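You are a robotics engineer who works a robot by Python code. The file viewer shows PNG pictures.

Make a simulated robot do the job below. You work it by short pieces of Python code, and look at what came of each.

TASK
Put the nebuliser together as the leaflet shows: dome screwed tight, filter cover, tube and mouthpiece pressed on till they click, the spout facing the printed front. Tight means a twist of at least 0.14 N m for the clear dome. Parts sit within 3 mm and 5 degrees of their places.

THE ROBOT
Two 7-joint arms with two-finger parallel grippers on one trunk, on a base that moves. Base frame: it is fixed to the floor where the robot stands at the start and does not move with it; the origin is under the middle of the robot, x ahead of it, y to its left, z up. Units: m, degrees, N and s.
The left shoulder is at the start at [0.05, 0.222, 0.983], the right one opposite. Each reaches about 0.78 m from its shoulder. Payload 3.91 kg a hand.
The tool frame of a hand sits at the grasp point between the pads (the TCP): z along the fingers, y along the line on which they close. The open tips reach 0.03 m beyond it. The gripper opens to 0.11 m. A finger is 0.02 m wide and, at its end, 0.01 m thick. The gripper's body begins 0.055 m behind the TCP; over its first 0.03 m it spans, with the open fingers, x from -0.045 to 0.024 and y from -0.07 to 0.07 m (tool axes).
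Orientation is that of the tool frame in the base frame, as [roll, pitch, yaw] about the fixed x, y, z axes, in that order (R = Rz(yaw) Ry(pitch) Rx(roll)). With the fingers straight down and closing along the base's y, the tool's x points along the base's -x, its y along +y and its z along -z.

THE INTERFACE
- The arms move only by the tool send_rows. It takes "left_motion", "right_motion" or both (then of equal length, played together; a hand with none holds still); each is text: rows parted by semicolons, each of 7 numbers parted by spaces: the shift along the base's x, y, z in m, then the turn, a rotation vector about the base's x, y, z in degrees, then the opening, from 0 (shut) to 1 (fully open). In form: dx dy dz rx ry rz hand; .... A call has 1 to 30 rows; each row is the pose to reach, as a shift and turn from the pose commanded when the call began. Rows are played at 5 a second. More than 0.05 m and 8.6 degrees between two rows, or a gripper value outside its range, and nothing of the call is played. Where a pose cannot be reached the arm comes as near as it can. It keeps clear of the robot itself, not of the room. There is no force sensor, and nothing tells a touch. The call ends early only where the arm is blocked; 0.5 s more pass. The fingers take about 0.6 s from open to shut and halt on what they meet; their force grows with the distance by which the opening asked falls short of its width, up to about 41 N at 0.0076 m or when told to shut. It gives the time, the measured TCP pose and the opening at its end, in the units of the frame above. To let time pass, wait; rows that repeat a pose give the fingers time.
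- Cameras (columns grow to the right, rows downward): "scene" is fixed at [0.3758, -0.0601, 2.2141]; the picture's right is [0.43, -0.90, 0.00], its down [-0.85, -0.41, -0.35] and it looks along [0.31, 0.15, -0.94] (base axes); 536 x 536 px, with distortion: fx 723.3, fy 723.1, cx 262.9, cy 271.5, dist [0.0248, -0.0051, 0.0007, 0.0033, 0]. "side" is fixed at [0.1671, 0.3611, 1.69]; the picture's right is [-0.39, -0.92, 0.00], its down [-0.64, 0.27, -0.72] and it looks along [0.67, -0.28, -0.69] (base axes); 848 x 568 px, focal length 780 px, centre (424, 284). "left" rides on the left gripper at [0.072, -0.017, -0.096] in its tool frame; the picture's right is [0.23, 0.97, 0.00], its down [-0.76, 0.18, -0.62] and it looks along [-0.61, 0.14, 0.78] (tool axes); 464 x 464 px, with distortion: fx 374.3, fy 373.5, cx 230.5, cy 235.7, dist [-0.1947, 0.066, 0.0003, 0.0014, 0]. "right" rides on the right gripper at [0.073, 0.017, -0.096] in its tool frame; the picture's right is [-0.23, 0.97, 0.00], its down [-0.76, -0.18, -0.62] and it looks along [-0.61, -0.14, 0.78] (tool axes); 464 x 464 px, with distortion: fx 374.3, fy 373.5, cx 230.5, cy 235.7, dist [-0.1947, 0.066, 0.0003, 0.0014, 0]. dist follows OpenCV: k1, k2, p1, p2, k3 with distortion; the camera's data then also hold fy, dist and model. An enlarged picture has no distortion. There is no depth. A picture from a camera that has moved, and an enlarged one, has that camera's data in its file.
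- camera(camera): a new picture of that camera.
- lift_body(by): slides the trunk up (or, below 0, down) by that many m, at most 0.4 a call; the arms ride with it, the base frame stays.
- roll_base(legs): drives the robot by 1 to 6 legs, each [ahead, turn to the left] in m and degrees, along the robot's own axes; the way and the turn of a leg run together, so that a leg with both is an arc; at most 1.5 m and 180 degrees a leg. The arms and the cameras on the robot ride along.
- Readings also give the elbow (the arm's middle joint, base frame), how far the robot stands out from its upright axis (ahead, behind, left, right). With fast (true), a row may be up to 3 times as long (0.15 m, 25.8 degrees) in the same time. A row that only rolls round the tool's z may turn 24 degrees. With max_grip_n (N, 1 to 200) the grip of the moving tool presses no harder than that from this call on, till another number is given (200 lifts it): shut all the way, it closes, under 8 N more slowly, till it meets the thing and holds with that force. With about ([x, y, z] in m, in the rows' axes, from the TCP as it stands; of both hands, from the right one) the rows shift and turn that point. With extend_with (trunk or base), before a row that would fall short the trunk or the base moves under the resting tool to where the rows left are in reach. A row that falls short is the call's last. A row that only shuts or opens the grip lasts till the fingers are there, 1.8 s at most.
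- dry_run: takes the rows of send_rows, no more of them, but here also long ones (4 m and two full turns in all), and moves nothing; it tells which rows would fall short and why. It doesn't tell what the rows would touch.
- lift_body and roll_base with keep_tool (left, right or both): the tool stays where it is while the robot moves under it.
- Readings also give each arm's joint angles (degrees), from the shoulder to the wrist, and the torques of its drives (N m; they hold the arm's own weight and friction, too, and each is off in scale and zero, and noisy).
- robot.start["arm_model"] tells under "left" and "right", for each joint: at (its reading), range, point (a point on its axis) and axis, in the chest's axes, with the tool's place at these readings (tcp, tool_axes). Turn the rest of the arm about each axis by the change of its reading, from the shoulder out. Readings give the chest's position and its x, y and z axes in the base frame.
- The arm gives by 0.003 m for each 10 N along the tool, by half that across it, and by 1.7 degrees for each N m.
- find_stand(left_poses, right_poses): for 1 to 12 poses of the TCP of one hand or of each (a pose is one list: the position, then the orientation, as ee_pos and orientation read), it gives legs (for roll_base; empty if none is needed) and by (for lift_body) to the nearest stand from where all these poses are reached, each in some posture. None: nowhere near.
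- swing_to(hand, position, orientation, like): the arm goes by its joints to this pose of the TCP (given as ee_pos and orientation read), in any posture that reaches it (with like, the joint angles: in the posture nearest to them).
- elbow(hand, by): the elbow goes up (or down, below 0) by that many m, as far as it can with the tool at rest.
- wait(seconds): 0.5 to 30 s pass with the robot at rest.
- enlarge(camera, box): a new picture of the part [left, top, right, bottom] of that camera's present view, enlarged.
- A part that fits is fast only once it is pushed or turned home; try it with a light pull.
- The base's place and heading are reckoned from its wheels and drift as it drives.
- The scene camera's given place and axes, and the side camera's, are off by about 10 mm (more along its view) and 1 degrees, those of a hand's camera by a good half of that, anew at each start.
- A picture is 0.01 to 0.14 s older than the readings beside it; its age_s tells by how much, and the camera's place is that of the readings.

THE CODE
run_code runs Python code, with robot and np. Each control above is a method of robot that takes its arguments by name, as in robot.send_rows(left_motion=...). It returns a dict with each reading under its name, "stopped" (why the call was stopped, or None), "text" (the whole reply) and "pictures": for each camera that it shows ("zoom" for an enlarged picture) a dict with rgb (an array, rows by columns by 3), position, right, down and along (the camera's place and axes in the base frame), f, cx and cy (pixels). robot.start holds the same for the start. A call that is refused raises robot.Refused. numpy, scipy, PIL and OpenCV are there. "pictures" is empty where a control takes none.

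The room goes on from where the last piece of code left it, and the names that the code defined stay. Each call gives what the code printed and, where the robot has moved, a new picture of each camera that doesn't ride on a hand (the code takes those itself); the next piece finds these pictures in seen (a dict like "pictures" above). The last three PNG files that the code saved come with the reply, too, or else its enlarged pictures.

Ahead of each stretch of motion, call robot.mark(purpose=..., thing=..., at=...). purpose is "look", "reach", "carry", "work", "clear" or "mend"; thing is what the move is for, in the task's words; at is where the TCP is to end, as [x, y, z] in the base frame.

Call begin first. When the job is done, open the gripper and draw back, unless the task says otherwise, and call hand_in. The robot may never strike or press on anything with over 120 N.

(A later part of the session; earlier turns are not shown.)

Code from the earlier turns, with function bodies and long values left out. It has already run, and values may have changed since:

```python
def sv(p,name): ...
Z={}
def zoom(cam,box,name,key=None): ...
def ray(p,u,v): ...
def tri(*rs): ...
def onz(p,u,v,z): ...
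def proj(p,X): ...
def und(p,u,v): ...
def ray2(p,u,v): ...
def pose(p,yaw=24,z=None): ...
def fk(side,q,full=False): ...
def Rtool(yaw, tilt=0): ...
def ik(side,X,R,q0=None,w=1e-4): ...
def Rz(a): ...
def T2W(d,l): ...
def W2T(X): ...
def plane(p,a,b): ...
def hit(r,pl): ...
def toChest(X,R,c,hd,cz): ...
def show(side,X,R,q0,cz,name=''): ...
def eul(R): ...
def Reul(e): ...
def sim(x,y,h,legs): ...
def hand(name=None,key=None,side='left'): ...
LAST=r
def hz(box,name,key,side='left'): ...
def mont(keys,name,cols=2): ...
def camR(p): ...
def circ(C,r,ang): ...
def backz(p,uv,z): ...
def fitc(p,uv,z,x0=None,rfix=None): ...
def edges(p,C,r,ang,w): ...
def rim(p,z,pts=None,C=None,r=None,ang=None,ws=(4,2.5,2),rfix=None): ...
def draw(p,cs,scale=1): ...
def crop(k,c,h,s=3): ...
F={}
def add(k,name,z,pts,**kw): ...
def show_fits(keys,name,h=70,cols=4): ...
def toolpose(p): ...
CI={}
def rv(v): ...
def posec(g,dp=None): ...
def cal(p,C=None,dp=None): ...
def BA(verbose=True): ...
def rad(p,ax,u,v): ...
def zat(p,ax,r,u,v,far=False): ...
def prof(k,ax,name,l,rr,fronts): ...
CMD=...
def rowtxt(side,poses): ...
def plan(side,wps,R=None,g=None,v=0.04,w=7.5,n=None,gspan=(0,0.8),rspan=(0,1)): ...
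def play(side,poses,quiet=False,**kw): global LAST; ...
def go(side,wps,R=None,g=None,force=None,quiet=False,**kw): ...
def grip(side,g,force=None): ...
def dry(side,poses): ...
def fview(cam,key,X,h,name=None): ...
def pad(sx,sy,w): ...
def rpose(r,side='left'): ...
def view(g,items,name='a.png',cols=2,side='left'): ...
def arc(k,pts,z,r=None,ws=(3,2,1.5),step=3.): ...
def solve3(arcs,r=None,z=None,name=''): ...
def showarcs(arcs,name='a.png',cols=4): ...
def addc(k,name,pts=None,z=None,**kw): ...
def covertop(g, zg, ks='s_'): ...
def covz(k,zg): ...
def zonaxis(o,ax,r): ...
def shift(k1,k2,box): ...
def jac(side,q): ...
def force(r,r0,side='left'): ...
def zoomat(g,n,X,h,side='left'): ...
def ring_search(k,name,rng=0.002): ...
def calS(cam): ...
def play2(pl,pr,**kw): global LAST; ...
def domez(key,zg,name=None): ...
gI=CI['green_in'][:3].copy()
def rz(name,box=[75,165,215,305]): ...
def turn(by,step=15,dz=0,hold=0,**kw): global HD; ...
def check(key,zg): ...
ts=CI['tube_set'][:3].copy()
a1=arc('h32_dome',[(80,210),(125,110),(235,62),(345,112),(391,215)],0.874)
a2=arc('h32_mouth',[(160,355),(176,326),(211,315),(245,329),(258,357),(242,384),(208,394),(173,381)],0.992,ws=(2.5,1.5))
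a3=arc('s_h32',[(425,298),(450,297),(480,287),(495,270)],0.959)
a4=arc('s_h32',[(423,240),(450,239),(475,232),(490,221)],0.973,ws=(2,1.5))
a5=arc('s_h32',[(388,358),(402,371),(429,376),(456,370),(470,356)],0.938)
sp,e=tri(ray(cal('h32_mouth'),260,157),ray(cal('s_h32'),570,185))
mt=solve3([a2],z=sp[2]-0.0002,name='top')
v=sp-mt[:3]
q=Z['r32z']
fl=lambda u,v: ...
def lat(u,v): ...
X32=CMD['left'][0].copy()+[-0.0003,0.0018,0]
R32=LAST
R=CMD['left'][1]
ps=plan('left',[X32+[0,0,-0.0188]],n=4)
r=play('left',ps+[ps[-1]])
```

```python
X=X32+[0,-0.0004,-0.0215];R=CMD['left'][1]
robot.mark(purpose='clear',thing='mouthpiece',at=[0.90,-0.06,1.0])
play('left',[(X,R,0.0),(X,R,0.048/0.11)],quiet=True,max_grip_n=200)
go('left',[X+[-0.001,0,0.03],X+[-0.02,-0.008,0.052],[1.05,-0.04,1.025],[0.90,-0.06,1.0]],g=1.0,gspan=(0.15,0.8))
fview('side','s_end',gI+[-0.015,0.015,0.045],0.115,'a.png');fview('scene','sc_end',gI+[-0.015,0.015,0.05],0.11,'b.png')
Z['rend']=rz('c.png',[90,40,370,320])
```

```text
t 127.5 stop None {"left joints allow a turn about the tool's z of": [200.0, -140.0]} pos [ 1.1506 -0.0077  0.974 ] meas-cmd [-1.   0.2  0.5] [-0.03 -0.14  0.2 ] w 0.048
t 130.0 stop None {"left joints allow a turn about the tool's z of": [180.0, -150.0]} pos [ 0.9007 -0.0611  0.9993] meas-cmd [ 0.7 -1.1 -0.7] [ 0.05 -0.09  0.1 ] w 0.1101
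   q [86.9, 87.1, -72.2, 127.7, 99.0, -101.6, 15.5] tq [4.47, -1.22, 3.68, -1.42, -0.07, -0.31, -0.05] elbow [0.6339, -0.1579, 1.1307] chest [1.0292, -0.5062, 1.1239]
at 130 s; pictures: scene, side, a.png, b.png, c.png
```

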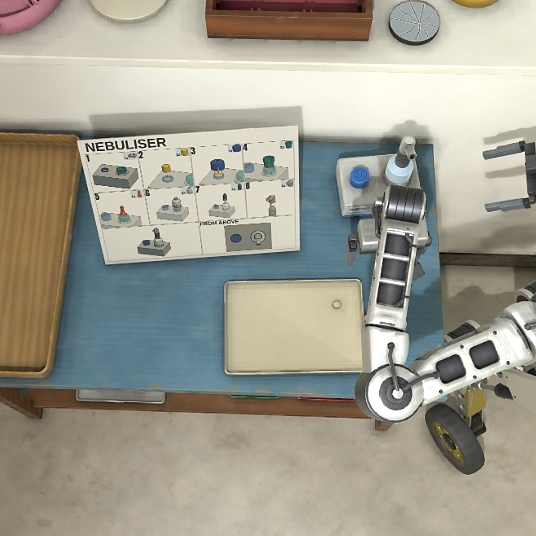

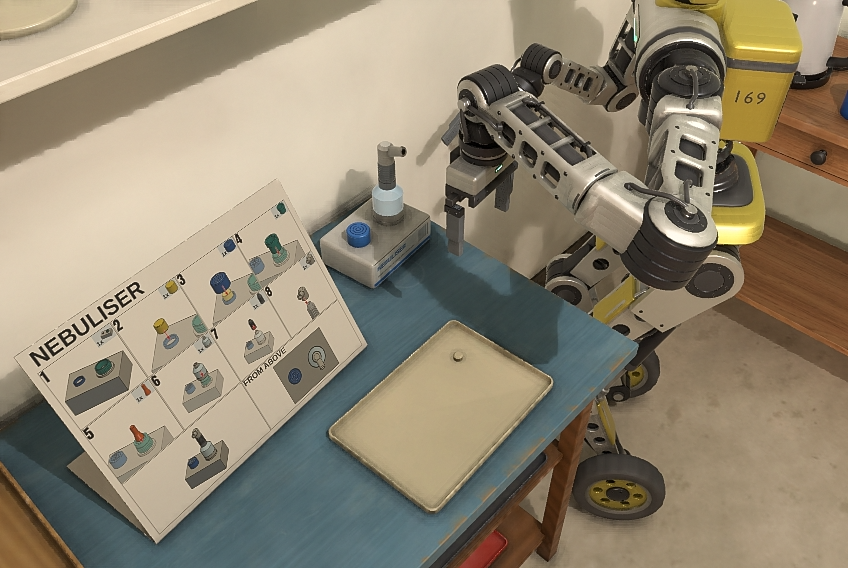

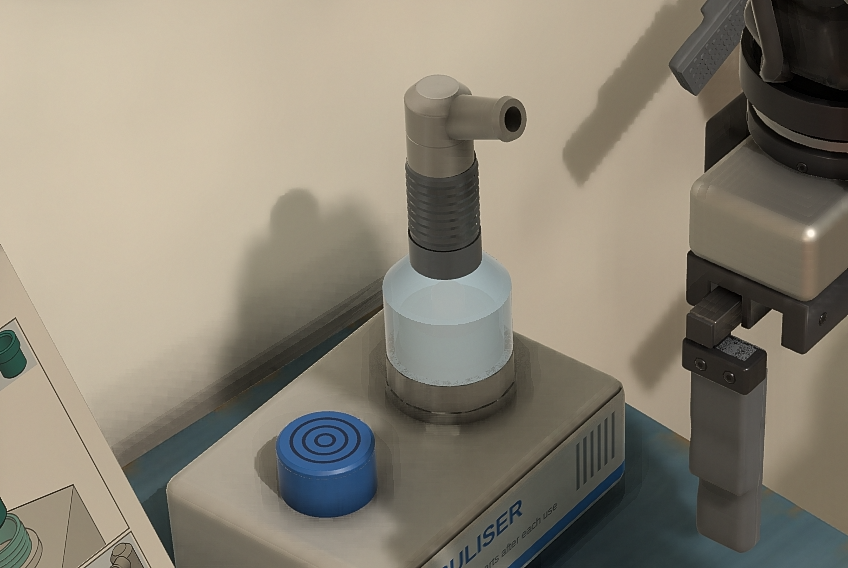

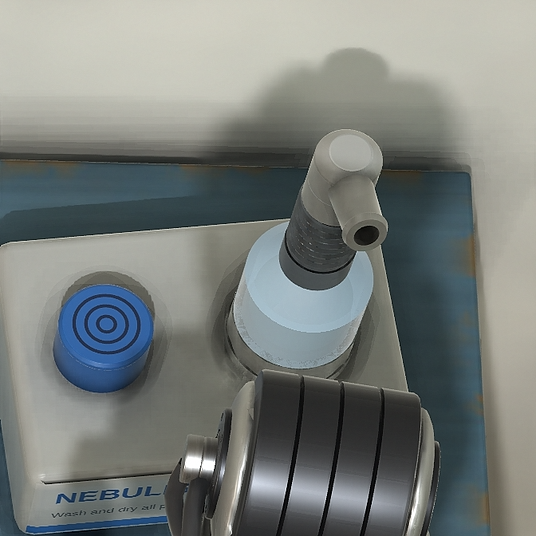

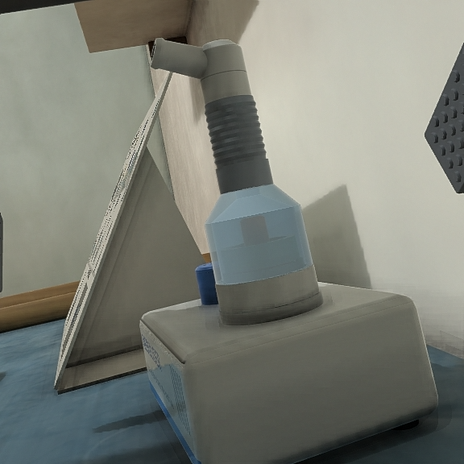

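```python
T,e1=tri(ray(cal('s_end'),437,88),ray(cal('sc_end'),351,153));Sp,e2=tri(ray(cal('s_end'),513,119),ray(cal('sc_end'),367,235))
v=Sp-T;print('top',T,e1,'spout',Sp,e2,'heading',np.degrees(np.arctan2(v[1],v[0])),'front normal',-58.0-90)
o1=ring_search('s_end','cov2');o2=ring_search('sc_end','cov2');solve3([o1,o2],name='cover')
a=arc('s_end',[(384,290),(405,314),(448,324),(492,312),(511,287)],0.874);print('dome shoulder',zonaxis(a,CI['dome_set'],0.02672),'earlier 873.8')
```

```text
top [ 1.1519 -0.0081  0.9709] [np.float64(4.783251805939968e-05), np.float64(4.7832518059362186e-05)] spout [ 1.1204 -0.028   0.9713] [np.float64(0.00011099350563480612), np.float64(0.00011099350563440361)] heading -147.81037996560588 front normal -148.0
s_end cov2 [1.1083 0.061  0.8459] 28.879458847563082 81 0.05272101314547931
sc_end cov2 [1.1083 0.061  0.8459] 28.876917747833534 86 0.03473724256976119
cover [1108.3   61.   845.9] D 28.88 rms 0.045
dome shoulder (np.float64(873.6), 0.087) earlier 873.8
at 130 s; pictures: none, as the robot has not moved
```

Request:
hand_in()

```text
Handed in.
```

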